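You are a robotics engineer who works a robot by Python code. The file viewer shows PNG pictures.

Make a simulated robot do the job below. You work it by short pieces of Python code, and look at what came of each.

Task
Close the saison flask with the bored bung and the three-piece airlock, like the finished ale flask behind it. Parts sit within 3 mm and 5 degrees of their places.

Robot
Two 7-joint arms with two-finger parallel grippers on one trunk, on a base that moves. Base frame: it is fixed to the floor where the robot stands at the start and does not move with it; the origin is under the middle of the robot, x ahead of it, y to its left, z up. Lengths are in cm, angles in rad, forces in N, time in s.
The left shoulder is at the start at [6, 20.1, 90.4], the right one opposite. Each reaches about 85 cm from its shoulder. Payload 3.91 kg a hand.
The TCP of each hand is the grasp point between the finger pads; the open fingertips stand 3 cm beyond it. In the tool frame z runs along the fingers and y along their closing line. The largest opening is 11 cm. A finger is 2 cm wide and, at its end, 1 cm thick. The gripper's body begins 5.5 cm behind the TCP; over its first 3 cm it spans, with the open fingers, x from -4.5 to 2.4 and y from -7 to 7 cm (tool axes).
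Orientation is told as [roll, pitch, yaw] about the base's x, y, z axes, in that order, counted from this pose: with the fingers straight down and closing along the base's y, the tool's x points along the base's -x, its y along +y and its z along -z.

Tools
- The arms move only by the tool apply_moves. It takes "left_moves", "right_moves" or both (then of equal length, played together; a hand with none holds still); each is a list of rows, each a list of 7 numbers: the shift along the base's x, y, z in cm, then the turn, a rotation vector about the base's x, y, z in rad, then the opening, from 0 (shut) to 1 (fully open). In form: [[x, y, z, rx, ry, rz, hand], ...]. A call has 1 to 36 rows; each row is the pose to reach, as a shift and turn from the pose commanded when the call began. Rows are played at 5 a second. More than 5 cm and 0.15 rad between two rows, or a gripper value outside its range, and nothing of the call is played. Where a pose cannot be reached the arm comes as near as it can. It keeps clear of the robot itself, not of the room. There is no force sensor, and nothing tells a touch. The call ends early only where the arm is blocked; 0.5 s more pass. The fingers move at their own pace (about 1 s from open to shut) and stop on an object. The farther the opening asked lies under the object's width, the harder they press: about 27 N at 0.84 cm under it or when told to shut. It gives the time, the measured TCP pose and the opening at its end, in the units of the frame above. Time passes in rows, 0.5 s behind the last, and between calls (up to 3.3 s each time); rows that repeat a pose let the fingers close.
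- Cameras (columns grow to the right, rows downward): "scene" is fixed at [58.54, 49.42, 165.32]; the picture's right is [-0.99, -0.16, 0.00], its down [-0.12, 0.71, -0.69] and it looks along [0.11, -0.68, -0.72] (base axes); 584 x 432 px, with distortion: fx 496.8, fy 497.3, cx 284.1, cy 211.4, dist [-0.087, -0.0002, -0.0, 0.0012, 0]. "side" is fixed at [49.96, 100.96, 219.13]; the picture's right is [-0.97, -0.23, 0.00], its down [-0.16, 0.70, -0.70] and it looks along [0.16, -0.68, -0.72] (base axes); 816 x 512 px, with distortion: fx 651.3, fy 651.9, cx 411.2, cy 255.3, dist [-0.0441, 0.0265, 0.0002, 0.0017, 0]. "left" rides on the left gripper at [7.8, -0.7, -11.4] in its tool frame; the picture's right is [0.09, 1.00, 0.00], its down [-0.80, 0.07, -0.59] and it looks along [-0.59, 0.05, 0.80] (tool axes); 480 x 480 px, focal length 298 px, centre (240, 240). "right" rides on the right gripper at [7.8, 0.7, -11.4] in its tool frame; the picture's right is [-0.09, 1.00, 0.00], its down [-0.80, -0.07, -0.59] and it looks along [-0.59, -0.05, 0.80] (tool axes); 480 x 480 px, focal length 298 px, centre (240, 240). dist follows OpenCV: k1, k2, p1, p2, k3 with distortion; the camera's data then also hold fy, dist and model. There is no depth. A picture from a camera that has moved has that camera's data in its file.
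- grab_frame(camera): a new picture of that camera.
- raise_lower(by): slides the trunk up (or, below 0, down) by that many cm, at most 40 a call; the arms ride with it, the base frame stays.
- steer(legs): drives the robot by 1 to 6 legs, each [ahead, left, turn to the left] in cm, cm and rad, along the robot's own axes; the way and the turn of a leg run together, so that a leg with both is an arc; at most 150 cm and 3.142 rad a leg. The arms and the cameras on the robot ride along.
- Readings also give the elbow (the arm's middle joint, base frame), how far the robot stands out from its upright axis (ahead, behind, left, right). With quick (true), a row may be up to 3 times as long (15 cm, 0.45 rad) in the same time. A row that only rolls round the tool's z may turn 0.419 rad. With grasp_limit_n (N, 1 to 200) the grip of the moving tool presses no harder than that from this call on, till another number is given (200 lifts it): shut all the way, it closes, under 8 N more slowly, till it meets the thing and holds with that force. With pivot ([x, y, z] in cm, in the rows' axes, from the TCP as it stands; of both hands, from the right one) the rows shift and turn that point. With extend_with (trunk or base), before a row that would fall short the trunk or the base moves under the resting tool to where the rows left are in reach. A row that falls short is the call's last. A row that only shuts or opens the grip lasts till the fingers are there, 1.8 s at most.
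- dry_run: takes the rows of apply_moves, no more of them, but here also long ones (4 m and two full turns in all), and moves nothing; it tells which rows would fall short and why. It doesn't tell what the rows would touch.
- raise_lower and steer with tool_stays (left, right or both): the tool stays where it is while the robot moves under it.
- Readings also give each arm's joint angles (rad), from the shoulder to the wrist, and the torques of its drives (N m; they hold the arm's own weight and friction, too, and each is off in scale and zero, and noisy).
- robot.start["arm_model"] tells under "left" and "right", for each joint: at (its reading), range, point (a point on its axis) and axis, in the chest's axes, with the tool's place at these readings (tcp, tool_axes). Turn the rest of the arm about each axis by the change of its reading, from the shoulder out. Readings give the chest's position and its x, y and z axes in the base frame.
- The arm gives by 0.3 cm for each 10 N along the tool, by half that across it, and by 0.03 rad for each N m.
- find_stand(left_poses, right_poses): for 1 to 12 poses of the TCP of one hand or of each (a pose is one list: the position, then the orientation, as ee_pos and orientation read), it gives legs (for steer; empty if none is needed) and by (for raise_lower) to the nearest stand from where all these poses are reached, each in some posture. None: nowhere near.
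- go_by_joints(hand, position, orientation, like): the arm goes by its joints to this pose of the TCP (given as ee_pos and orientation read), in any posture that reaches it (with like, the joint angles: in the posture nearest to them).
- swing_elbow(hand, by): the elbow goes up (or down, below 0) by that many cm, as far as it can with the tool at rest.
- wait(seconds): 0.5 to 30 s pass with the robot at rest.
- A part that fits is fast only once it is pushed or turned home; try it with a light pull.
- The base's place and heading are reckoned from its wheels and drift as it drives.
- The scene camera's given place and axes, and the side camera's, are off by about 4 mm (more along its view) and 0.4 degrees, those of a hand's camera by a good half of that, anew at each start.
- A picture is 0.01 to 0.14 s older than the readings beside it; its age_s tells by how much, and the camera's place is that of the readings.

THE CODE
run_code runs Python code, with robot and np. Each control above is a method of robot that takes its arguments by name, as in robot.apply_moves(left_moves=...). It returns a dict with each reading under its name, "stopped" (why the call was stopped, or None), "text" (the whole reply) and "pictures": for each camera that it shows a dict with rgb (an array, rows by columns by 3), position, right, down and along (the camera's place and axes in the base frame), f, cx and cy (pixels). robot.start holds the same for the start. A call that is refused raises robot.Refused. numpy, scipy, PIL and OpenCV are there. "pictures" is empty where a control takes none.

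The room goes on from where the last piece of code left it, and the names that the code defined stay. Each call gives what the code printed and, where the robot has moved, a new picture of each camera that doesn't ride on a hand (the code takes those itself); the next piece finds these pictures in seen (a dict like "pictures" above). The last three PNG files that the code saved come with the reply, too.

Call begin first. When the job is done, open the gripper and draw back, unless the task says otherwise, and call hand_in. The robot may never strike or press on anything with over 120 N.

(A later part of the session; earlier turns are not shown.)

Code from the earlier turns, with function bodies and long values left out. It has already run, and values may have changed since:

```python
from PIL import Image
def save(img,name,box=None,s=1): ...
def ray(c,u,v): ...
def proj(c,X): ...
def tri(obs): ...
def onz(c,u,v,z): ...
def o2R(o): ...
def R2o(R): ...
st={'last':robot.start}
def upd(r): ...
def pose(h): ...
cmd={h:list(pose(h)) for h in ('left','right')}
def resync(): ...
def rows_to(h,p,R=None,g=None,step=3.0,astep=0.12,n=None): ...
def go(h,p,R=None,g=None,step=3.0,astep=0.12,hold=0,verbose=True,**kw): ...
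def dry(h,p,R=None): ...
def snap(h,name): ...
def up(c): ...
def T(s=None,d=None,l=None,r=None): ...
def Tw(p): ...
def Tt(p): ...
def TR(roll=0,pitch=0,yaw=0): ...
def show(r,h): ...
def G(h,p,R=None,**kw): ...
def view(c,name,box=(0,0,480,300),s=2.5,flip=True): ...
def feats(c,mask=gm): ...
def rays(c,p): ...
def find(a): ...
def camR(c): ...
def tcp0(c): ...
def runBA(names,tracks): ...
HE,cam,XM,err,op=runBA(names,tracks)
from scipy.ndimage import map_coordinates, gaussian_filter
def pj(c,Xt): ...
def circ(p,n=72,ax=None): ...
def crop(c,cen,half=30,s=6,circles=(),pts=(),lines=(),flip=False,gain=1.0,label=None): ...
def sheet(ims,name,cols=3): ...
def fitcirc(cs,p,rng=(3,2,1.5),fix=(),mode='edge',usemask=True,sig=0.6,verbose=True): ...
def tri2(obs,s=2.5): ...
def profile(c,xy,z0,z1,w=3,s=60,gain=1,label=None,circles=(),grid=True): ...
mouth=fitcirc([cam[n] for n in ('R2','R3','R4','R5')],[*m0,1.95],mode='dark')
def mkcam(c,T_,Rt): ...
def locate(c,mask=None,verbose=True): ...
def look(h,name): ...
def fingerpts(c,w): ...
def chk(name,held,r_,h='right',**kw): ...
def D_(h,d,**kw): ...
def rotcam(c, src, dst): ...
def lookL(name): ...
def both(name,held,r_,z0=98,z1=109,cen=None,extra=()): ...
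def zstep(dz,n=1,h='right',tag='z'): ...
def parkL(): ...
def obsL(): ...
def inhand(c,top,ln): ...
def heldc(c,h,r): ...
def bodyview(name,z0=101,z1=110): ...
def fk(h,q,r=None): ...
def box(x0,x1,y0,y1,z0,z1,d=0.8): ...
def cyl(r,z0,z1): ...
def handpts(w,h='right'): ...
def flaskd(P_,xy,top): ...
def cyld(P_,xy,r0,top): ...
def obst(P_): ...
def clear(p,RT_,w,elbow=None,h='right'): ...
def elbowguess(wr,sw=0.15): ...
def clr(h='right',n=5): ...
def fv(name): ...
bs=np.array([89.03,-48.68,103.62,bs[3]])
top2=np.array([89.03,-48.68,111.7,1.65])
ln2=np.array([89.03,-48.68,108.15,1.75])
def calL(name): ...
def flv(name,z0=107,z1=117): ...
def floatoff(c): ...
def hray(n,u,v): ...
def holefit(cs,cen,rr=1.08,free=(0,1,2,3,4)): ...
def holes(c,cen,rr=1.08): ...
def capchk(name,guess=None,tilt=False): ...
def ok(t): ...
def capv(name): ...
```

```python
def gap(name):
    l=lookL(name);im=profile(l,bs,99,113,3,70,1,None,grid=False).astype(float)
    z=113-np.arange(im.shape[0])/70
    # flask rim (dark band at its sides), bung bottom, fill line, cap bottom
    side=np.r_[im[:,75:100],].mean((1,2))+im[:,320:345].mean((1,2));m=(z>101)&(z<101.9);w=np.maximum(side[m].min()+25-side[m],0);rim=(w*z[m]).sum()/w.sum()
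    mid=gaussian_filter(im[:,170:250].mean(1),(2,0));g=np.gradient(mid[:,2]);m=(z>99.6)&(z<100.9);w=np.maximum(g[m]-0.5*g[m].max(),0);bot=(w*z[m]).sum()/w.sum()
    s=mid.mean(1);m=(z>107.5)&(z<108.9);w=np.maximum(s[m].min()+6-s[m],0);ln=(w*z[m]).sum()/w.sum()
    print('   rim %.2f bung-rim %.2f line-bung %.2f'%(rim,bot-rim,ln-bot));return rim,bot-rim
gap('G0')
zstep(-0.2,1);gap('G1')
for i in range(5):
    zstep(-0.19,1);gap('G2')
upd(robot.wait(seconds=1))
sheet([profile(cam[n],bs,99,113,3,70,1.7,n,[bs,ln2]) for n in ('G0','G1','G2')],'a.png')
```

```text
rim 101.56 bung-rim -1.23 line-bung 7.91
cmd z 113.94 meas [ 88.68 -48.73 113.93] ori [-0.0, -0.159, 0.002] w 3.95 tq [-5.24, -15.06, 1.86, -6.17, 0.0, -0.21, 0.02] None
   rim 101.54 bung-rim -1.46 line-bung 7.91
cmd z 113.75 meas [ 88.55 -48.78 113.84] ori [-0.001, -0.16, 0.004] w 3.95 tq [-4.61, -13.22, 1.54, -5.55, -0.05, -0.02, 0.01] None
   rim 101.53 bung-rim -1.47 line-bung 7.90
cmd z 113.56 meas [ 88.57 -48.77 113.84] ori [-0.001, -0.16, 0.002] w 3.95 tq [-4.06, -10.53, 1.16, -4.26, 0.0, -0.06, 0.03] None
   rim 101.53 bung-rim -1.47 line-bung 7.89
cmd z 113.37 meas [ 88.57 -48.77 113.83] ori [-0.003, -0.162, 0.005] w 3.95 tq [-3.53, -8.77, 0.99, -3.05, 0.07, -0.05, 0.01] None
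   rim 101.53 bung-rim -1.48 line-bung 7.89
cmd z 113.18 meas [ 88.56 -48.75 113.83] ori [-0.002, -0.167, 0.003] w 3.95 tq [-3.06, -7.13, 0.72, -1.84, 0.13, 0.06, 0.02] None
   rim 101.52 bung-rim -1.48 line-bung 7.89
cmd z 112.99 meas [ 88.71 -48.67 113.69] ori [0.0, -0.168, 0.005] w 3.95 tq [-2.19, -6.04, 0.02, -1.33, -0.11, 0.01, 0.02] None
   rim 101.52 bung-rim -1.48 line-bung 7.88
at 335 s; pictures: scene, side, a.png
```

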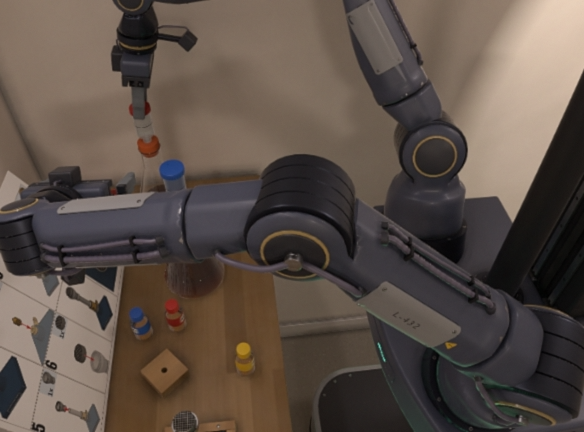

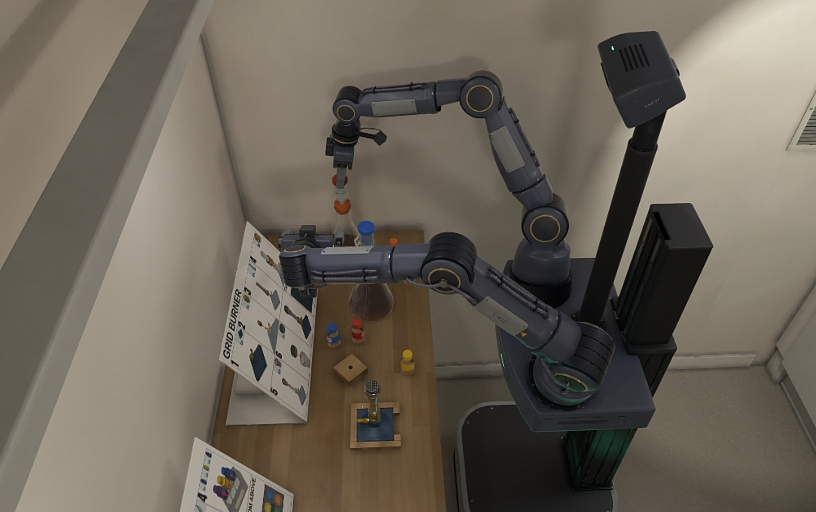

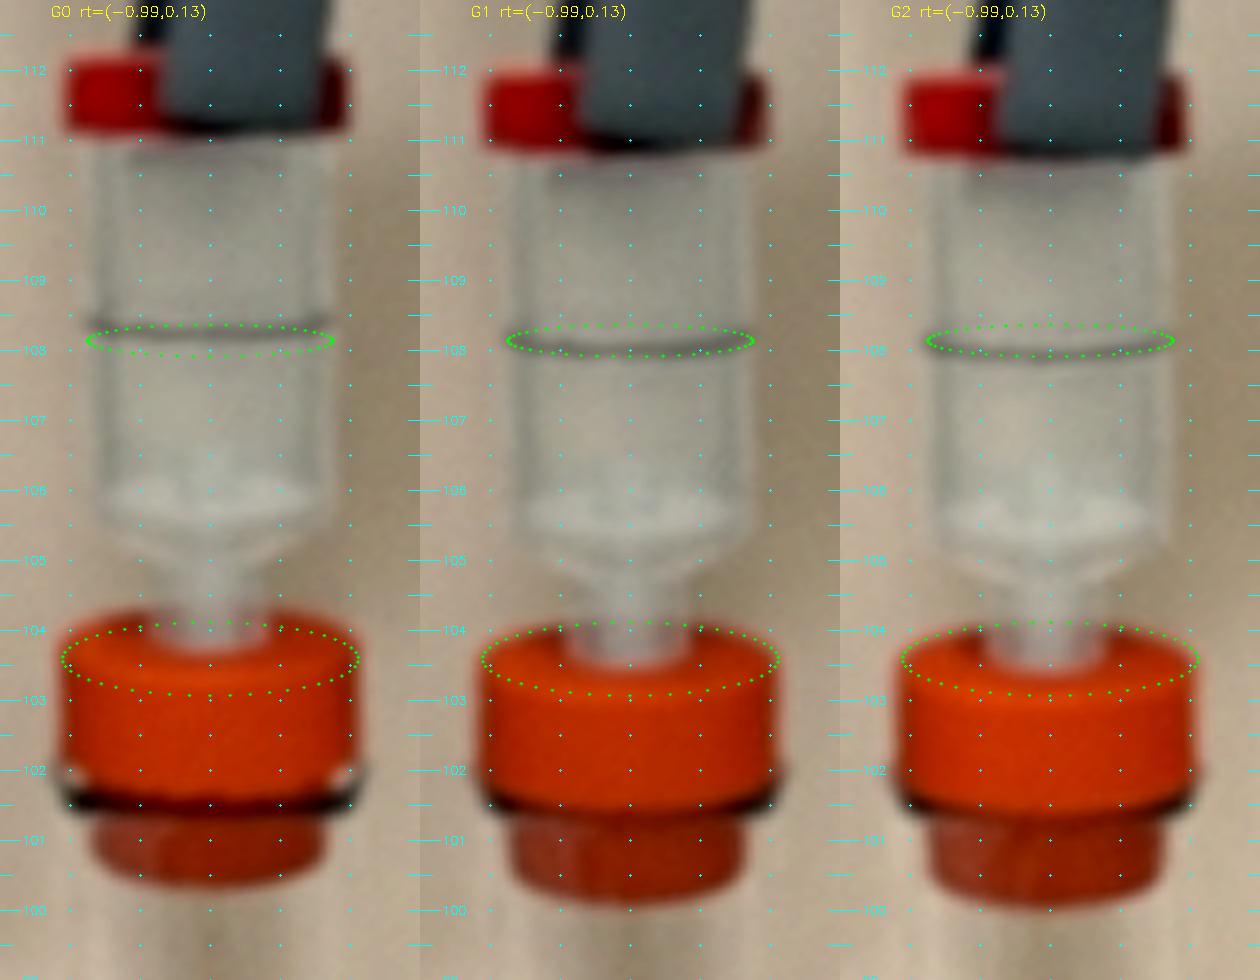

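```python
zstep(0.3,3);gap('G3')
for i in range(4):
    zstep(0.05,1);rim,g_=gap('G4')
    if g_>-1.41: break
```

```text
cmd z 113.29 meas [ 88.68 -48.67 113.68] ori [-0.0, -0.167, 0.005] w 3.95 tq [-2.83, -10.06, 0.46, -2.32, -0.14, 0.32, 0.02] None
cmd z 113.59 meas [ 88.69 -48.66 113.68] ori [-0.001, -0.163, 0.005] w 3.95 tq [-4.15, -12.61, 1.28, -4.01, 0.03, 0.16, 0.03] None
cmd z 113.89 meas [ 88.59 -48.89 114.02] ori [0.002, -0.156, 0.004] w 3.95 tq [-5.28, -14.32, 1.85, -6.47, 0.02, -0.11, -0.02] None
   rim 101.52 bung-rim -1.37 line-bung 7.90
cmd z 113.94 meas [ 88.62 -48.88 114.02] ori [0.002, -0.158, 0.004] w 3.95 tq [-5.09, -14.77, 1.79, -6.19, 0.02, -0.19, 0.01] None
   rim 101.54 bung-rim -1.38 line-bung 7.90
at 339 s; pictures: scene, side
```

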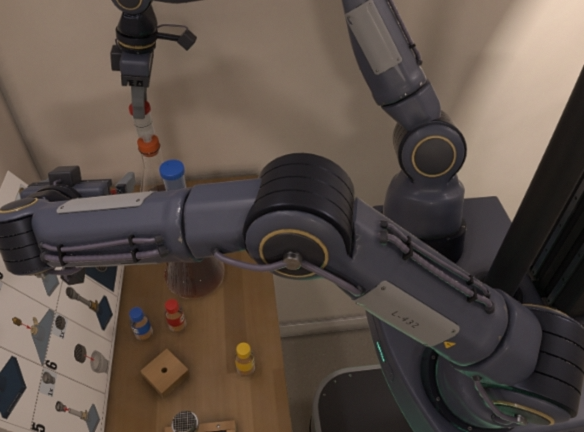

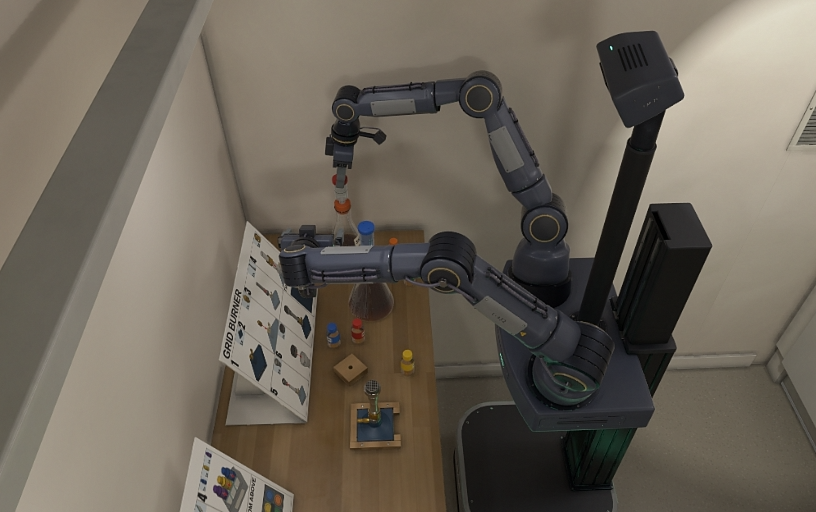

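```python
zstep(0.4,3)
l=lookL('G5')
zstep(-0.4,3);gap('G6')
for i in range(5):
    zstep(-0.25,1);gap('G7')
upd(robot.wait(seconds=1.5))
c,h,t=capchk('K21',None,True)
sheet([profile(cam[n],bs,99,114,3,70,1.7,n,[bs,ln2]) for n in ('G5','G6','G7')],'a.png')
```

```text
cmd z 114.34 meas [ 88.64 -48.8  114.3 ] ori [0.003, -0.156, 0.006] w 3.95 tq [-5.0, -15.37, 1.78, -6.22, 0.03, -0.22, 0.01] None
cmd z 114.74 meas [ 88.67 -48.68 114.72] ori [0.002, -0.158, 0.004] w 3.95 tq [-5.3, -14.17, 1.87, -6.53, 0.03, -0.12, 0.0] None
cmd z 115.14 meas [ 88.48 -48.69 115.03] ori [0.002, -0.158, 0.004] w 3.95 tq [-4.99, -14.3, 1.83, -6.39, 0.03, -0.21, 0.01] None
cmd z 114.74 meas [ 88.52 -48.57 114.69] ori [0.002, -0.156, 0.004] w 3.95 tq [-4.92, -14.84, 1.78, -6.48, 0.03, -0.14, -0.01] None
cmd z 114.34 meas [ 88.67 -48.68 114.28] ori [0.002, -0.158, 0.004] w 3.95 tq [-5.28, -15.23, 1.86, -6.23, 0.05, -0.19, 0.02] None
cmd z 113.94 meas [ 88.62 -48.71 113.89] ori [0.002, -0.158, 0.004] w 3.95 tq [-5.28, -15.1, 1.9, -6.2, 0.05, -0.2, 0.0] None
   rim 101.56 bung-rim -1.34 line-bung 7.90
cmd z 113.69 meas [ 88.6  -48.68 113.77] ori [0.002, -0.158, 0.004] w 3.95 tq [-4.69, -13.26, 1.65, -5.73, 0.04, -0.22, -0.02] None
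   rim 101.54 bung-rim -1.46 line-bung 7.89
cmd z 113.44 meas [ 88.59 -48.67 113.76] ori [-0.0, -0.161, 0.002] w 3.95 tq [-4.11, -10.78, 1.45, -4.54, 0.07, -0.2, -0.01] None
   rim 101.54 bung-rim -1.47 line-bung 7.89
cmd z 113.19 meas [ 88.57 -48.66 113.76] ori [-0.001, -0.164, 0.002] w 3.95 tq [-3.52, -8.01, 0.82, -2.5, 0.14, -0.05, -0.01] None
   rim 101.54 bung-rim -1.48 line-bung 7.88
cmd z 112.94 meas [ 88.57 -48.66 113.73] ori [-0.001, -0.166, 0.002] w 3.95 tq [-3.09, -6.31, 0.74, -1.33, 0.16, 0.05, 0.02] None
   rim 101.53 bung-rim -1.48 line-bung 7.88
cmd z 112.69 meas [ 88.65 -48.64 113.52] ori [-0.002, -0.167, 0.005] w 3.95 tq [-2.89, -5.94, 0.69, -0.83, 0.18, 0.07, 0.03] None
   rim 101.53 bung-rim -1.48 line-bung 7.88
loc n 76 med px 0.44 corr [ 0.01 -0.06 -0.03] [-0.0012, -0.0004, 0.0038] -> tcp [ 88.73 -48.71 113.51] ori [-0.0033, -0.167, 0.009]
holes [89.172, -48.679, 111.794, 1.102, 0.498, 0.0, 0.0] err 0.04
   tool [-0.15  0.03  1.76]
holes [89.155, -48.678, 111.814, 1.102, 0.498, -0.002, 0.006] err 0.03
at 351 s; pictures: scene, side, a.png
```

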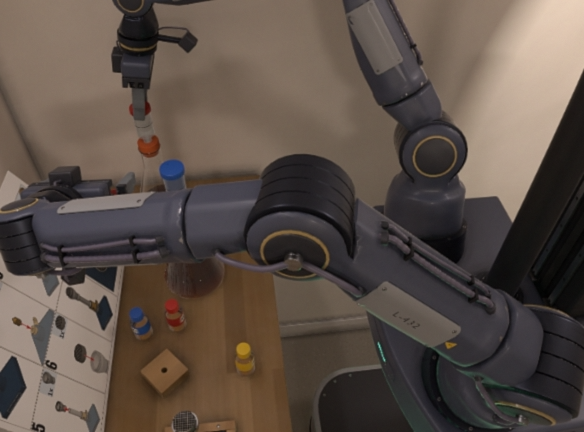

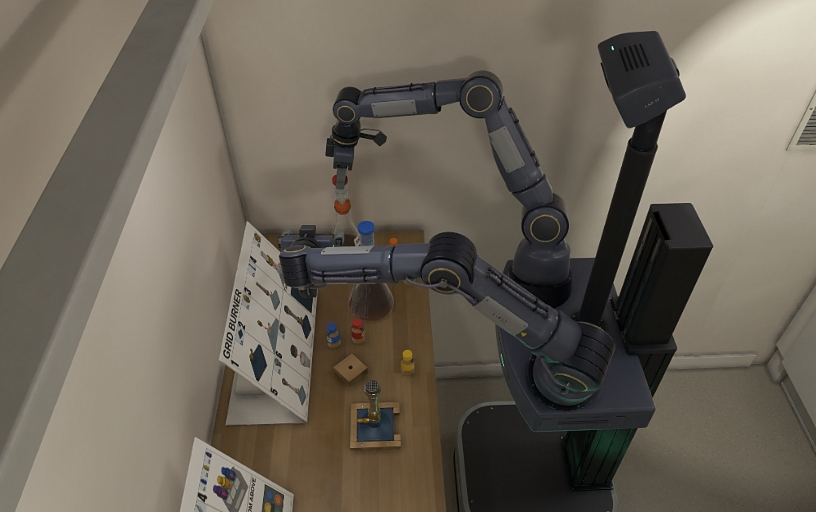

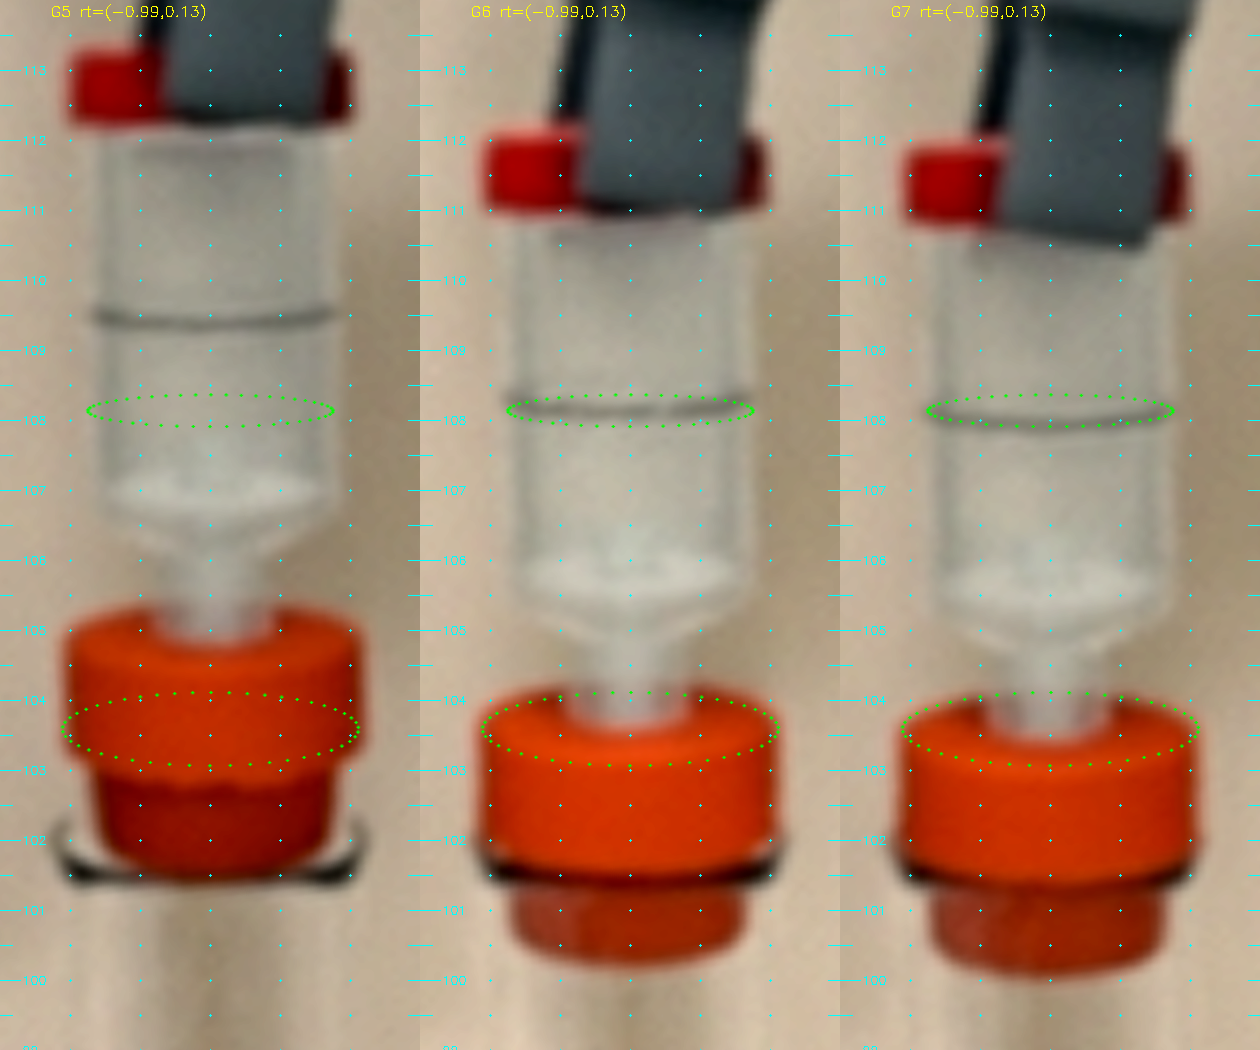

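```python
zstep(0.26,3);gap('G8')
for i in range(5):
    zstep(0.06,1);rim,g_=gap('G9')
    if g_>-1.41 or st['last']['right_joint torques'][1]<-16.4: break
```

```text
cmd z 112.95 meas [ 88.67 -48.64 113.52] ori [-0.002, -0.166, 0.005] w 3.95 tq [-3.57, -8.38, 1.03, -2.08, 0.11, -0.14, 0.03] None
cmd z 113.21 meas [ 88.68 -48.64 113.52] ori [-0.0, -0.165, 0.005] w 3.95 tq [-4.17, -11.37, 1.24, -3.9, 0.06, -0.12, 0.02] None
cmd z 113.47 meas [ 88.64 -48.64 113.52] ori [-0.0, -0.165, 0.005] w 3.95 tq [-4.64, -13.2, 1.68, -4.68, 0.08, 0.18, 0.02] None
   rim 101.52 bung-rim -1.47 line-bung 7.89
cmd z 113.53 meas [ 88.68 -48.65 113.53] ori [-0.0, -0.16, 0.003] w 3.95 tq [-5.04, -14.27, 1.83, -5.69, -0.01, -0.17, 0.01] None
   rim 101.52 bung-rim -1.47 line-bung 7.89
cmd z 113.59 meas [ 88.68 -48.65 113.53] ori [-0.0, -0.16, 0.003] w 3.95 tq [-5.03, -14.25, 1.66, -5.98, 0.02, -0.16, 0.01] None
   rim 101.53 bung-rim -1.48 line-bung 7.89
cmd z 113.65 meas [ 88.69 -48.65 113.66] ori [-0.0, -0.162, 0.003] w 3.95 tq [-5.24, -15.26, 1.74, -6.21, 0.02, 0.0, 0.01] None
   rim 101.55 bung-rim -1.43 line-bung 7.90
cmd z 113.71 meas [ 88.76 -48.58 113.68] ori [-0.0, -0.16, 0.003] w 3.95 tq [-5.24, -14.44, 1.74, -6.35, 0.01, -0.18, 0.0] None
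   rim 101.54 bung-rim -1.33 line-bung 7.90
at 357 s; pictures: scene, side
```

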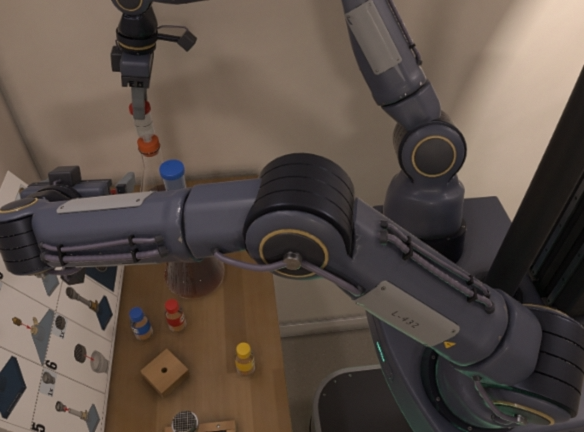

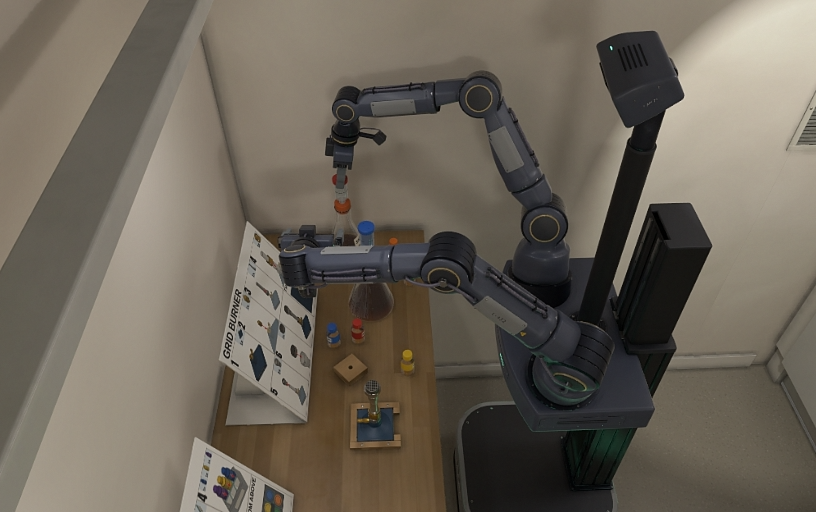

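```python
zstep(-0.2,1);gap('G10')
D_('right',[0,0,0],g=0.5,hold=4);gap('G11')
D_('right',[0,0,4],step=0.8)
G('right',[87.5,-48.7,120],TR(0,0,0),hold=1)
c=look('right','P1');hc=holefit([c],[89.1,-48.7,111.87],1.102,free=(0,1,2,4));holefit([c],hc,1.102,free=(0,1,2,4,5,6))
G('right',[88.92,-48.66,117],g=0.0,hold=6)
G('right',[88.92,-48.66,115.4],step=0.4,hold=1)
c=look('right','P2');l=lookL('LP2')
Image.fromarray(np.hstack([profile(l,bs,107,115,3,100,1.7,'L',[top2,ln2]),crop(c,(240,175),(45,50),8,[[*hc[:3],2.0]],gain=1.3)])).save('a.png')
```

```text
cmd z 113.51 meas [ 88.57 -48.71 113.55] ori [0.002, -0.162, 0.003] w 3.95 tq [-5.36, -14.51, 1.69, -6.32, -0.05, -0.09, 0.0] None
   rim 101.54 bung-rim -1.47 line-bung 7.90
right t 359.5 Tpos [ 88.56 -48.7  113.51] Tori [0.002, -0.158, 0.003] w 5.57 stopped None
   q [0.199, 0.503, -0.01, 1.171, -0.314, 1.244, -0.173] Telbow [ 54.74 -43.48 139.24] tq [-5.04, -14.57, 1.81, -6.12, 0.01, -0.17, 0.01]
   rim 101.54 bung-rim -1.48 line-bung 7.90
right t 360.9 Tpos [ 88.72 -48.65 117.53] Tori [0.002, -0.158, 0.003] w 5.57 stopped None
   q [0.175, 0.489, -0.005, 1.072, -0.312, 1.361, -0.18] Telbow [ 54.73 -43.49 139.75] tq [-5.4, -13.98, 1.62, -6.32, 0.0, -0.12, -0.02]
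right t 361.6 Tpos [ 87.71 -48.67 119.89] Tori [0.004, 0.003, 0.006] w 5.57 stopped None
   q [0.14, 0.572, -0.023, 0.86, -0.333, 1.649, -0.199] Telbow [ 57.03 -42.51 138.17] tq [-5.35, -15.2, 1.05, -6.01, -0.1, 0.08, 0.02]
loc n 71 med px 0.43 corr [ 0.01 -0.05  0.02] [-0.0011, 0.0015, -0.0014] -> tcp [ 87.76 -48.73 119.94] ori [0.0033, 0.0047, 0.0046]
holes [89.058, -48.631, 111.797, 1.102, 0.493, 0.0, 0.0] err 0.04
holes [89.034, -48.629, 111.85, 1.102, -1.6, 0.008, 0.013] err 0.03
right t 363.3 Tpos [ 89.08 -48.74 117.02] Tori [0.004, -0.002, 0.003] w 0.01 stopped None
   q [0.157, 0.616, -0.024, 0.878, -0.328, 1.58, -0.195] Telbow [ 58.   -42.81 137.5 ] tq [-5.55, -15.65, 1.48, -6.02, -0.03, 0.0, 0.03]
right t 364.4 Tpos [ 89.13 -48.74 115.37] Tori [0.004, -0.002, 0.003] w 0.01 stopped None
   q [0.164, 0.62, -0.024, 0.922, -0.326, 1.531, -0.188] Telbow [ 57.86 -42.79 137.05] tq [-5.52, -15.98, 1.35, -5.83, 0.01, -0.02, 0.04]
loc n 70 med px 0.43 corr [-0.06  0.07  0.01] [-0.0022, 0.0001, 0.0022] -> tcp [ 89.18 -48.69 115.41] ori [0.0019, -0.0013, 0.0052]
at 364 s; pictures: scene, side, a.png
```

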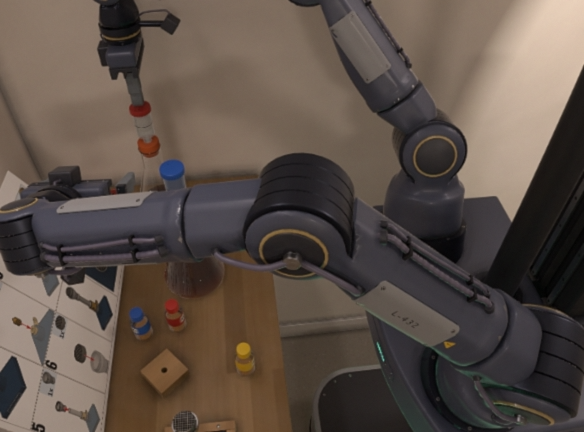

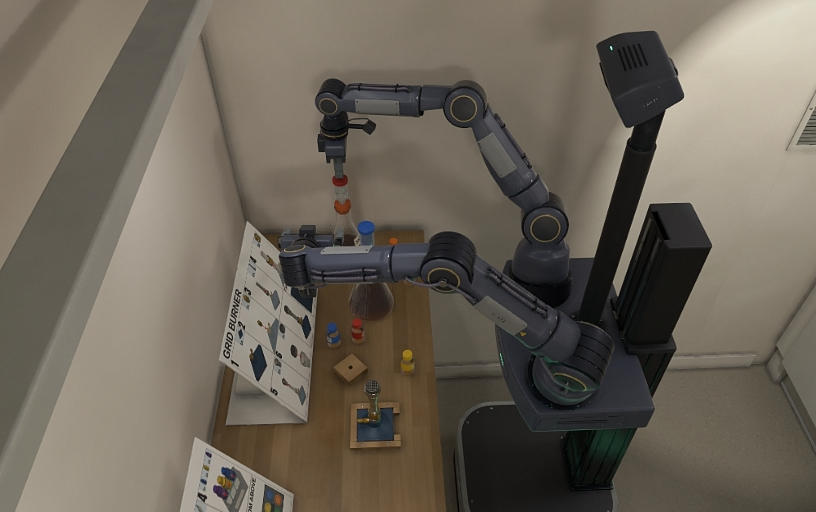

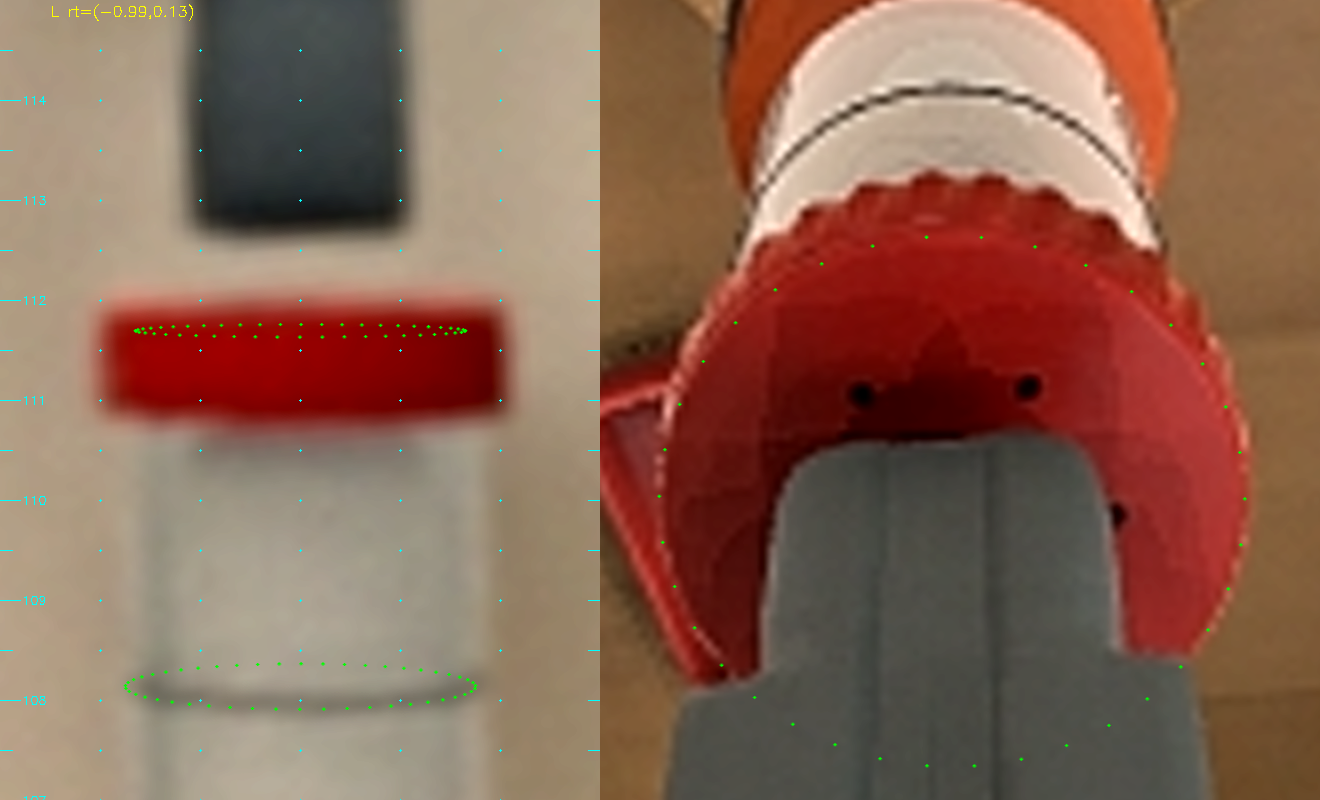

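```python
D_('right',[-0.05,0.03,-0.3],verbose=False)
for i in range(7):
    zstep(-0.25,1);gap('G12')
    if st['last']['right_joint torques'][1]>-0.8: break
upd(robot.wait(seconds=1))
sheet([profile(cam[n],bs,99,114,3,70,1.7,n,[bs,ln2]) for n in ('LP2','G12')],'a.png',2)
zstep(0.5,4);gap('G13')
```

```text
cmd z 114.85 meas [ 89.03 -48.71 114.8 ] ori [0.004, -0.004, 0.003] w 0.01 tq [-5.44, -15.97, 1.44, -5.77, -0.03, 0.02, 0.01] None
   rim 101.54 bung-rim -1.48 line-bung 7.90
cmd z 114.60 meas [ 89.03 -48.71 114.79] ori [0.004, -0.004, 0.001] w 0.01 tq [-5.08, -13.31, 1.12, -5.04, -0.01, 0.06, 0.0] None
   rim 101.53 bung-rim -1.48 line-bung 7.89
cmd z 114.35 meas [ 89.01 -48.69 114.79] ori [0.003, -0.008, 0.002] w 0.01 tq [-4.39, -11.52, 0.84, -3.41, 0.06, 0.23, -0.01] None
   rim 101.55 bung-rim -1.47 line-bung 7.89
cmd z 114.10 meas [ 88.99 -48.69 114.78] ori [0.001, -0.009, 0.003] w 0.01 tq [-3.41, -8.2, 0.58, -1.77, 0.15, 0.38, 0.02] None
   rim 101.54 bung-rim -1.48 line-bung 7.88
cmd z 113.85 meas [ 88.98 -48.67 114.78] ori [0.001, -0.009, 0.003] w 0.01 tq [-2.86, -6.22, 0.39, -0.58, 0.22, 0.34, 0.02] None
   rim 101.53 bung-rim -1.48 line-bung 7.88
cmd z 113.60 meas [ 88.98 -48.67 114.77] ori [0.001, -0.011, 0.003] w 0.01 tq [-2.32, -4.49, 0.2, 0.57, 0.27, 0.31, 0.02] None
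   rim 101.53 bung-rim -1.48 line-bung 7.88
cmd z 113.35 meas [ 89.02 -48.66 114.77] ori [-0.001, -0.009, 0.003] w 0.01 tq [-1.72, -0.94, 0.15, 1.82, 0.38, -0.26, 0.03] None
   rim 101.52 bung-rim -1.49 line-bung 7.88
cmd z 113.85 meas [ 89.   -48.66 114.78] ori [-0.001, -0.01, 0.002] w 0.01 tq [-3.0, -7.19, 0.49, -0.19, 0.27, 0.06, 0.02] None
cmd z 114.35 meas [ 89.05 -48.68 114.79] ori [0.001, -0.004, 0.002] w 0.01 tq [-4.48, -11.65, 1.02, -3.72, 0.13, -0.16, 0.01] None
cmd z 114.85 meas [ 89.06 -48.66 114.8 ] ori [0.001, -0.002, 0.002] w 0.01 tq [-5.57, -15.94, 1.52, -5.81, 0.0, -0.07, 0.02] None
cmd z 115.35 meas [ 89.14 -48.62 115.33] ori [0.001, -0.002, 0.002] w 0.01 tq [-5.58, -15.27, 1.31, -6.21, -0.02, 0.02, 0.02] None
   rim 101.53 bung-rim -1.48 line-bung 7.90
at 377 s; pictures: scene, side, a.png
```

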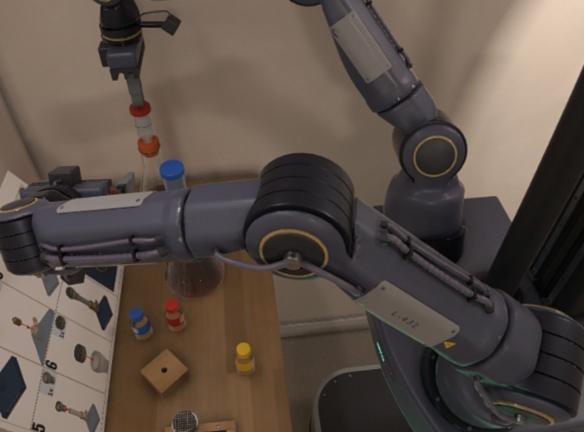

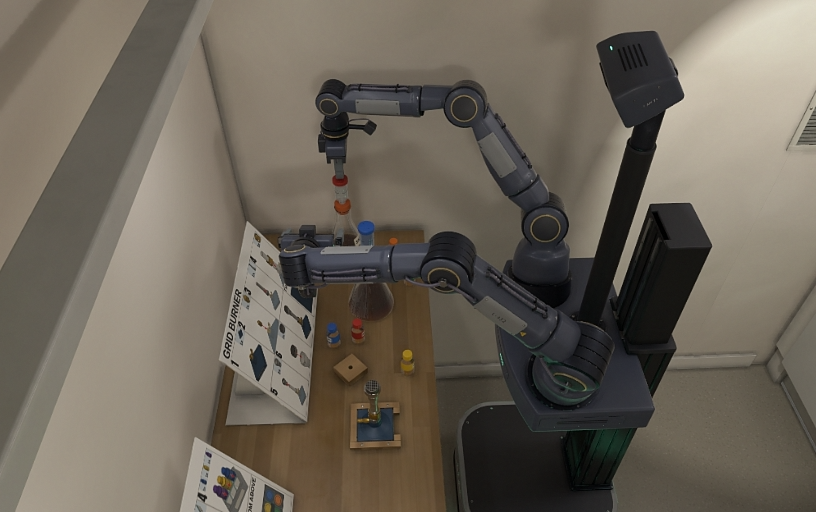

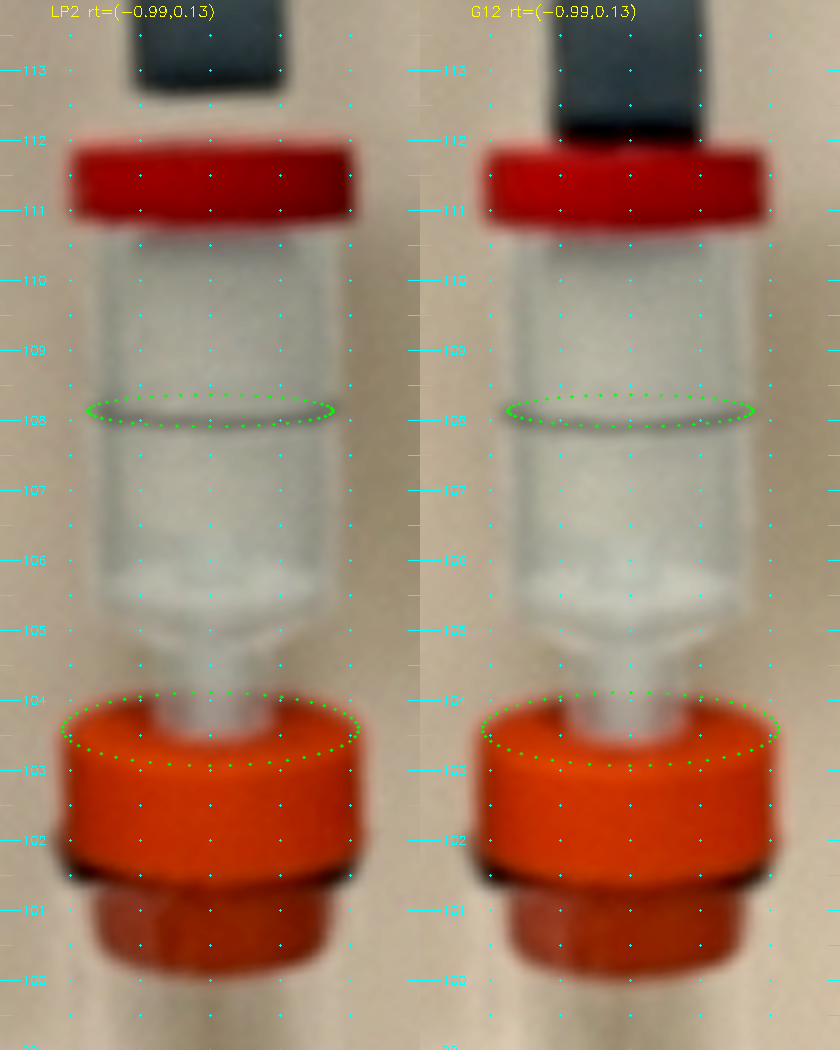

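```python
D_('right',[0,0,1.0],g=0.48,hold=5)
c=look('right','P3');hc=holefit([c],[89.1,-48.7,111.85],1.102,free=(0,1,4));d=hc[:3]-c['tcpT'];print('cap-tcp',d)
D_('right',[d[0],d[1]-0.03,113.6-Tt(cmd['right'][0])[2]],step=0.4,hold=2)
c=look('right','P4');hc=holefit([c],hc,1.102,free=(0,1,2,4));t=c['RT'].T@(hc[:3]-c['tcpT']);print('tool',t)
if abs(t[1]-0.03)>0.04: D_('right',[0,t[1]-0.03,0],hold=2)
D_('right',[0,0,0],g=0.39,hold=2)
D_('right',[0,0,0],g=0.0,hold=9,grasp_limit_n=3);gap('G14')
for i in range(4):
    zstep(0.08,1);rim,g_=gap('G15')
    if g_>-1.40: break
c=look('right','P5');hc=holefit([c],hc,1.102,free=(0,1,2,4));print('tool',c['RT'].T@(hc[:3]-c['tcpT']))
```

```text
right t 378.7 Tpos [ 89.17 -48.68 116.31] Tori [0.002, 0.001, 0.004] w 5.29 stopped None
   q [0.159, 0.618, -0.028, 0.897, -0.325, 1.56, -0.192] Telbow [ 58.25 -42.71 137.31] tq [-5.57, -15.58, 1.33, -5.86, -0.01, 0.0, 0.03]
loc n 61 med px 0.4 corr [-0.01  0.07 -0.01] [-0.0006, 0.0003, 0.0004] -> tcp [ 89.13 -48.68 116.25] ori [0.0015, 0.0015, 0.0044]
holes [89.05, -48.573, 111.85, 1.102, 0.491, 0.0, 0.0] err 0.02
cap-tcp [-0.08  0.1  -4.4 ]
right t 380.6 Tpos [ 88.92 -48.51 113.53] Tori [0.002, 0.001, 0.004] w 5.29 stopped None
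   q [0.173, 0.618, -0.031, 0.983, -0.323, 1.475, -0.182] Telbow [ 57.86 -43.04 137.46] tq [-5.48, -16.19, 1.43, -5.85, -0.04, -0.02, 0.04]
loc n 52 med px 0.39 corr [-0.03  0.    0.  ] [-0.0007, 0.0001, 0.0008] -> tcp [ 88.99 -48.58 113.53] ori [0.0013, 0.0013, 0.0048]
holes [89.054, -48.599, 111.867, 1.102, 0.49, 0.0, 0.0] err 0.05
tool [-0.07 -0.02  1.66]
right t 381.3 Tpos [ 89.02 -48.73 113.63] Tori [0.002, 0.001, 0.004] w 5.29 stopped None
   q [0.175, 0.62, -0.031, 0.977, -0.323, 1.477, -0.183] Telbow [ 58.18 -43.17 137.04] tq [-5.77, -15.7, 1.44, -5.89, -0.06, -0.01, 0.03]
right t 382.3 Tpos [ 89.02 -48.73 113.66] Tori [0.004, 0.002, 0.004] w 4.3 stopped None
   q [0.175, 0.621, -0.031, 0.976, -0.323, 1.478, -0.185] Telbow [ 58.11 -43.25 136.81] tq [-5.71, -15.84, 1.55, -5.87, -0.01, 0.0, 0.03]
right t 385.5 Tpos [ 88.98 -48.68 113.65] Tori [-0.001, -0.002, 0.002] w 4.03 stopped None
   q [0.171, 0.616, -0.033, 0.983, -0.326, 1.473, -0.182] Telbow [ 58.14 -43.39 137.35] tq [-5.75, -16.02, 1.43, -6.13, -0.04, -0.01, 0.04]
   rim 101.56 bung-rim -1.42 line-bung 7.91
cmd z 113.68 meas [ 88.98 -48.68 113.65] ori [-0.001, -0.002, 0.002] w 4.03 tq [-5.49, -16.08, 1.56, -6.08, -0.03, 0.02, 0.03] None
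   rim 101.56 bung-rim -1.42 line-bung 7.91
cmd z 113.76 meas [ 88.9  -48.62 113.72] ori [-0.001, -0.002, 0.002] w 4.03 tq [-5.78, -15.93, 1.55, -6.07, -0.01, -0.01, -0.01] None
   rim 101.56 bung-rim -1.36 line-bung 7.92
loc n 57 med px 0.39 corr [-0.05  0.    0.01] [-0.0016, -0.0016, 0.0023] -> tcp [ 88.94 -48.69 113.73] ori [-0.0029, -0.0031, 0.0043]
holes [89.036, -48.664, 112.069, 1.102, 0.489, 0.0, 0.0] err 0.05
tool [-0.09  0.03  1.66]
at 387 s; pictures: scene, side
```

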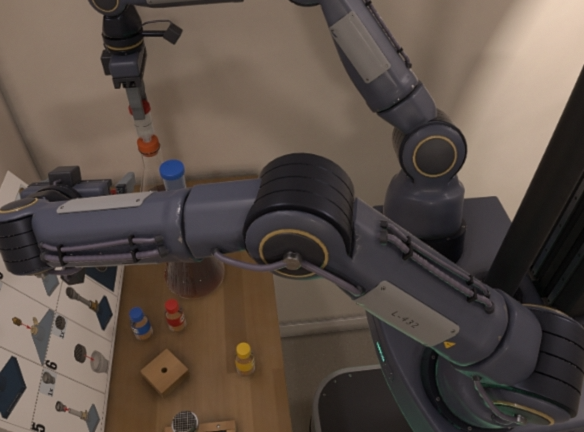

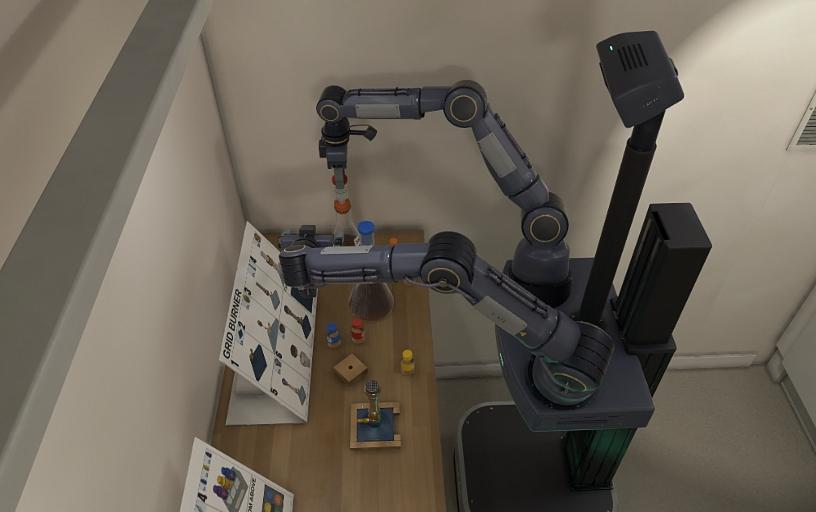

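```python
def gapof(name):
    l=cam[name];im=profile(l,bs,99,113,3,70,1,None,grid=False).astype(float)
    z=113-np.arange(im.shape[0])/70
    side=np.r_[im[:,75:100],].mean((1,2))+im[:,320:345].mean((1,2));m=(z>101)&(z<101.9);w=np.maximum(side[m].min()+25-side[m],0);rim=(w*z[m]).sum()/w.sum()
    mid=gaussian_filter(im[:,170:250].mean(1),(2,0));g=np.gradient(mid[:,2]);m=(z>99.6)&(z<100.9);w=np.maximum(g[m]-0.5*g[m].max(),0);bot=(w*z[m]).sum()/w.sum()
    s=mid.mean(1);m=(z>107.5)&(z<108.9);w=np.maximum(s[m].min()+6-s[m],0);ln=(w*z[m]).sum()/w.sum()
    def cen(z0,z1,ch):
        p=im[(z>z0)&(z<z1)].mean(0)[:,ch];g=np.abs(np.gradient(gaussian_filter(p,2)));x=np.arange(len(p))
        def e(a,b): w=np.maximum(g[a:b]-0.5*g[a:b].max(),0);return (w*x[a:b]).sum()/w.sum()
        return ((e(30,120)+e(300,390))/2-210)/70
    print('%-6s rim %.2f bung-rim %.2f line-bung %.2f  head x %.3f shank x %.3f'%(name,rim,bot-rim,ln-bot,cen(102.4,103,2),cen(100.7,101.1,2)))
for n in ('Lb15','Lb16','Lb17','Lb18','LS1','LY5','Ly6','Ly7','Ly8','Ly9','LS4','LF9','LF10','LF11','LK16','LK17','LK18','LK19','LK20','G2','G11','G13','G14','G15'): gapof(n)
```

```text
Lb15   rim 101.46 bung-rim -1.46 line-bung 8.78  head x -0.109 shank x -0.104
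Lb16   rim 101.47 bung-rim -1.47 line-bung 8.77  head x -0.169 shank x -0.147
Lb17   rim 101.43 bung-rim -1.46 line-bung 8.79  head x -0.158 shank x -0.133
Lb18   rim 101.50 bung-rim -1.45 line-bung 8.75  head x -0.072 shank x -0.074
LS1    rim 101.47 bung-rim -1.45 line-bung 8.27  head x -0.081 shank x -0.110
LY5    rim 101.55 bung-rim -1.44 line-bung 8.10  head x -0.092 shank x -0.097
Ly6    rim 101.55 bung-rim -1.45 line-bung 7.48  head x -0.097 shank x -0.100
Ly7    rim 101.55 bung-rim -1.46 line-bung 8.78  head x -0.109 shank x -0.108
Ly8    rim 101.54 bung-rim -1.46 line-bung 7.87  head x -0.148 shank x -0.185
Ly9    rim 101.57 bung-rim -1.45 line-bung 7.93  head x -0.011 shank x -0.021
LS4    rim 101.51 bung-rim -1.45 line-bung 7.90  head x 0.015 shank x 0.006
LF9    rim 101.58 bung-rim -1.46 line-bung 7.89  head x 0.043 shank x 0.010
LF10   rim 101.57 bung-rim -1.46 line-bung 7.89  head x 0.034 shank x 0.003
LF11   rim 101.57 bung-rim -1.45 line-bung 7.89  head x 0.026 shank x -0.007
LK16   rim 101.55 bung-rim -1.45 line-bung 7.89  head x -0.005 shank x -0.043
LK17   rim 101.54 bung-rim -1.45 line-bung 7.89  head x -0.018 shank x -0.055
LK18   rim 101.55 bung-rim -1.46 line-bung 7.90  head x 0.000 shank x -0.045
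LK19   rim 101.53 bung-rim -1.45 line-bung 7.88  head x -0.076 shank x -0.073
LK20   rim 101.56 bung-rim -1.23 line-bung 7.91  head x -0.010 shank x -0.063
G2     rim 101.52 bung-rim -1.48 line-bung 7.88  head x -0.078 shank x -0.074
G11    rim 101.54 bung-rim -1.48 line-bung 7.90  head x 0.028 shank x -0.020
G13    rim 101.53 bung-rim -1.48 line-bung 7.90  head x 0.032 shank x -0.010
G14    rim 101.56 bung-rim -1.42 line-bung 7.91  head x 0.011 shank x -0.017
G15    rim 101.56 bung-rim -1.36 line-bung 7.92  head x -0.042 shank x -0.047
at 387 s; pictures: none, as the robot has not moved
```

```python
D_('right',[0,0,0],g=0.0,hold=4,grasp_limit_n=200)
D_('right',[0,0,4.0],step=0.25,hold=3)
c=look('right','P6');hc=holefit([c],c['tcpT']+c['RT']@np.array([-0.09,0.03,1.66]),1.102,free=(0,1,2,4));print('tool',c['RT'].T@(hc[:3]-c['tcpT']))
l=lookL('G16')
D_('right',[0,0,-2.0],step=0.3,hold=2)
c=look('right','P7');l=lookL('G17')
hc=holefit([c],c['tcpT']+c['RT']@np.array([-0.09,0.03,1.66]),1.102,free=(0,1,2,4))
bb=fitcirc([c],[hc[0],hc[1],hc[2]-8.22,bs[3]],fix=(2,3),usemask=False,rng=(3,2,1.5))
mm=fitcirc([c],[89.05,-48.68,mouth[2],mouth[3]],fix=(2,3),usemask=False,mode='dark',rng=(2.5,1.5))
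Image.fromarray(np.hstack([profile(cam[n],bs,99,117,3,50,1.7,n,[[*bs[:2],mouth[2],mouth[3]]]) for n in ('G16','G17')]+[crop(c,(240,150),(40,45),10,[bb,mm],gain=1.3)])).save('a.png')
```

```text
right t 388.0 Tpos [ 88.86 -48.62 113.76] Tori [0.0, 0.0, 0.002] w 3.96 stopped None
   q [0.171, 0.618, -0.033, 0.976, -0.325, 1.478, -0.183] Telbow [ 58.14 -43.39 137.35] tq [-5.67, -16.11, 1.42, -6.14, -0.03, -0.02, 0.01]
right t 391.9 Tpos [ 88.9  -48.7  117.74] Tori [0.0, 0.0, 0.002] w 3.96 stopped None
   q [0.145, 0.614, -0.031, 0.86, -0.326, 1.6, -0.197] Telbow [ 58.27 -42.33 137.31] tq [-5.67, -16.02, 1.47, -5.9, -0.02, -0.06, 0.04]
loc n 72 med px 0.39 corr [-0.01  0.06  0.01] [-0.0003, -0.0002, 0.0] -> tcp [ 88.97 -48.64 117.77] ori [-0.0004, -0.0001, 0.002]
holes [89.067, -48.612, 116.095, 1.102, 0.486, 0.0, 0.0] err 0.06
tool [-0.1   0.03  1.67]
right t 393.9 Tpos [ 88.95 -48.65 115.83] Tori [0.0, 0.0, 0.002] w 3.96 stopped None
   q [0.159, 0.613, -0.033, 0.925, -0.325, 1.536, -0.19] Telbow [ 57.96 -42.6  137.5 ] tq [-5.57, -15.64, 1.5, -6.5, -0.01, 0.0, 0.0]
loc n 56 med px 0.48 corr [ 0.    0.01 -0.07] [-0.0021, -0.0007, 0.0039] -> tcp [ 89.02 -48.69 115.71] ori [-0.0022, -0.0001, 0.0059]
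holes [89.113, -48.657, 114.043, 1.102, 9.916, 0.0, 0.0] err 0.06
fit [89.042, -48.637, 105.823, 2.112] mad 0.2
fit [89.092, -48.706, 101.952, 2.131] mad 0.14
at 394 s; pictures: scene, side, a.png
```

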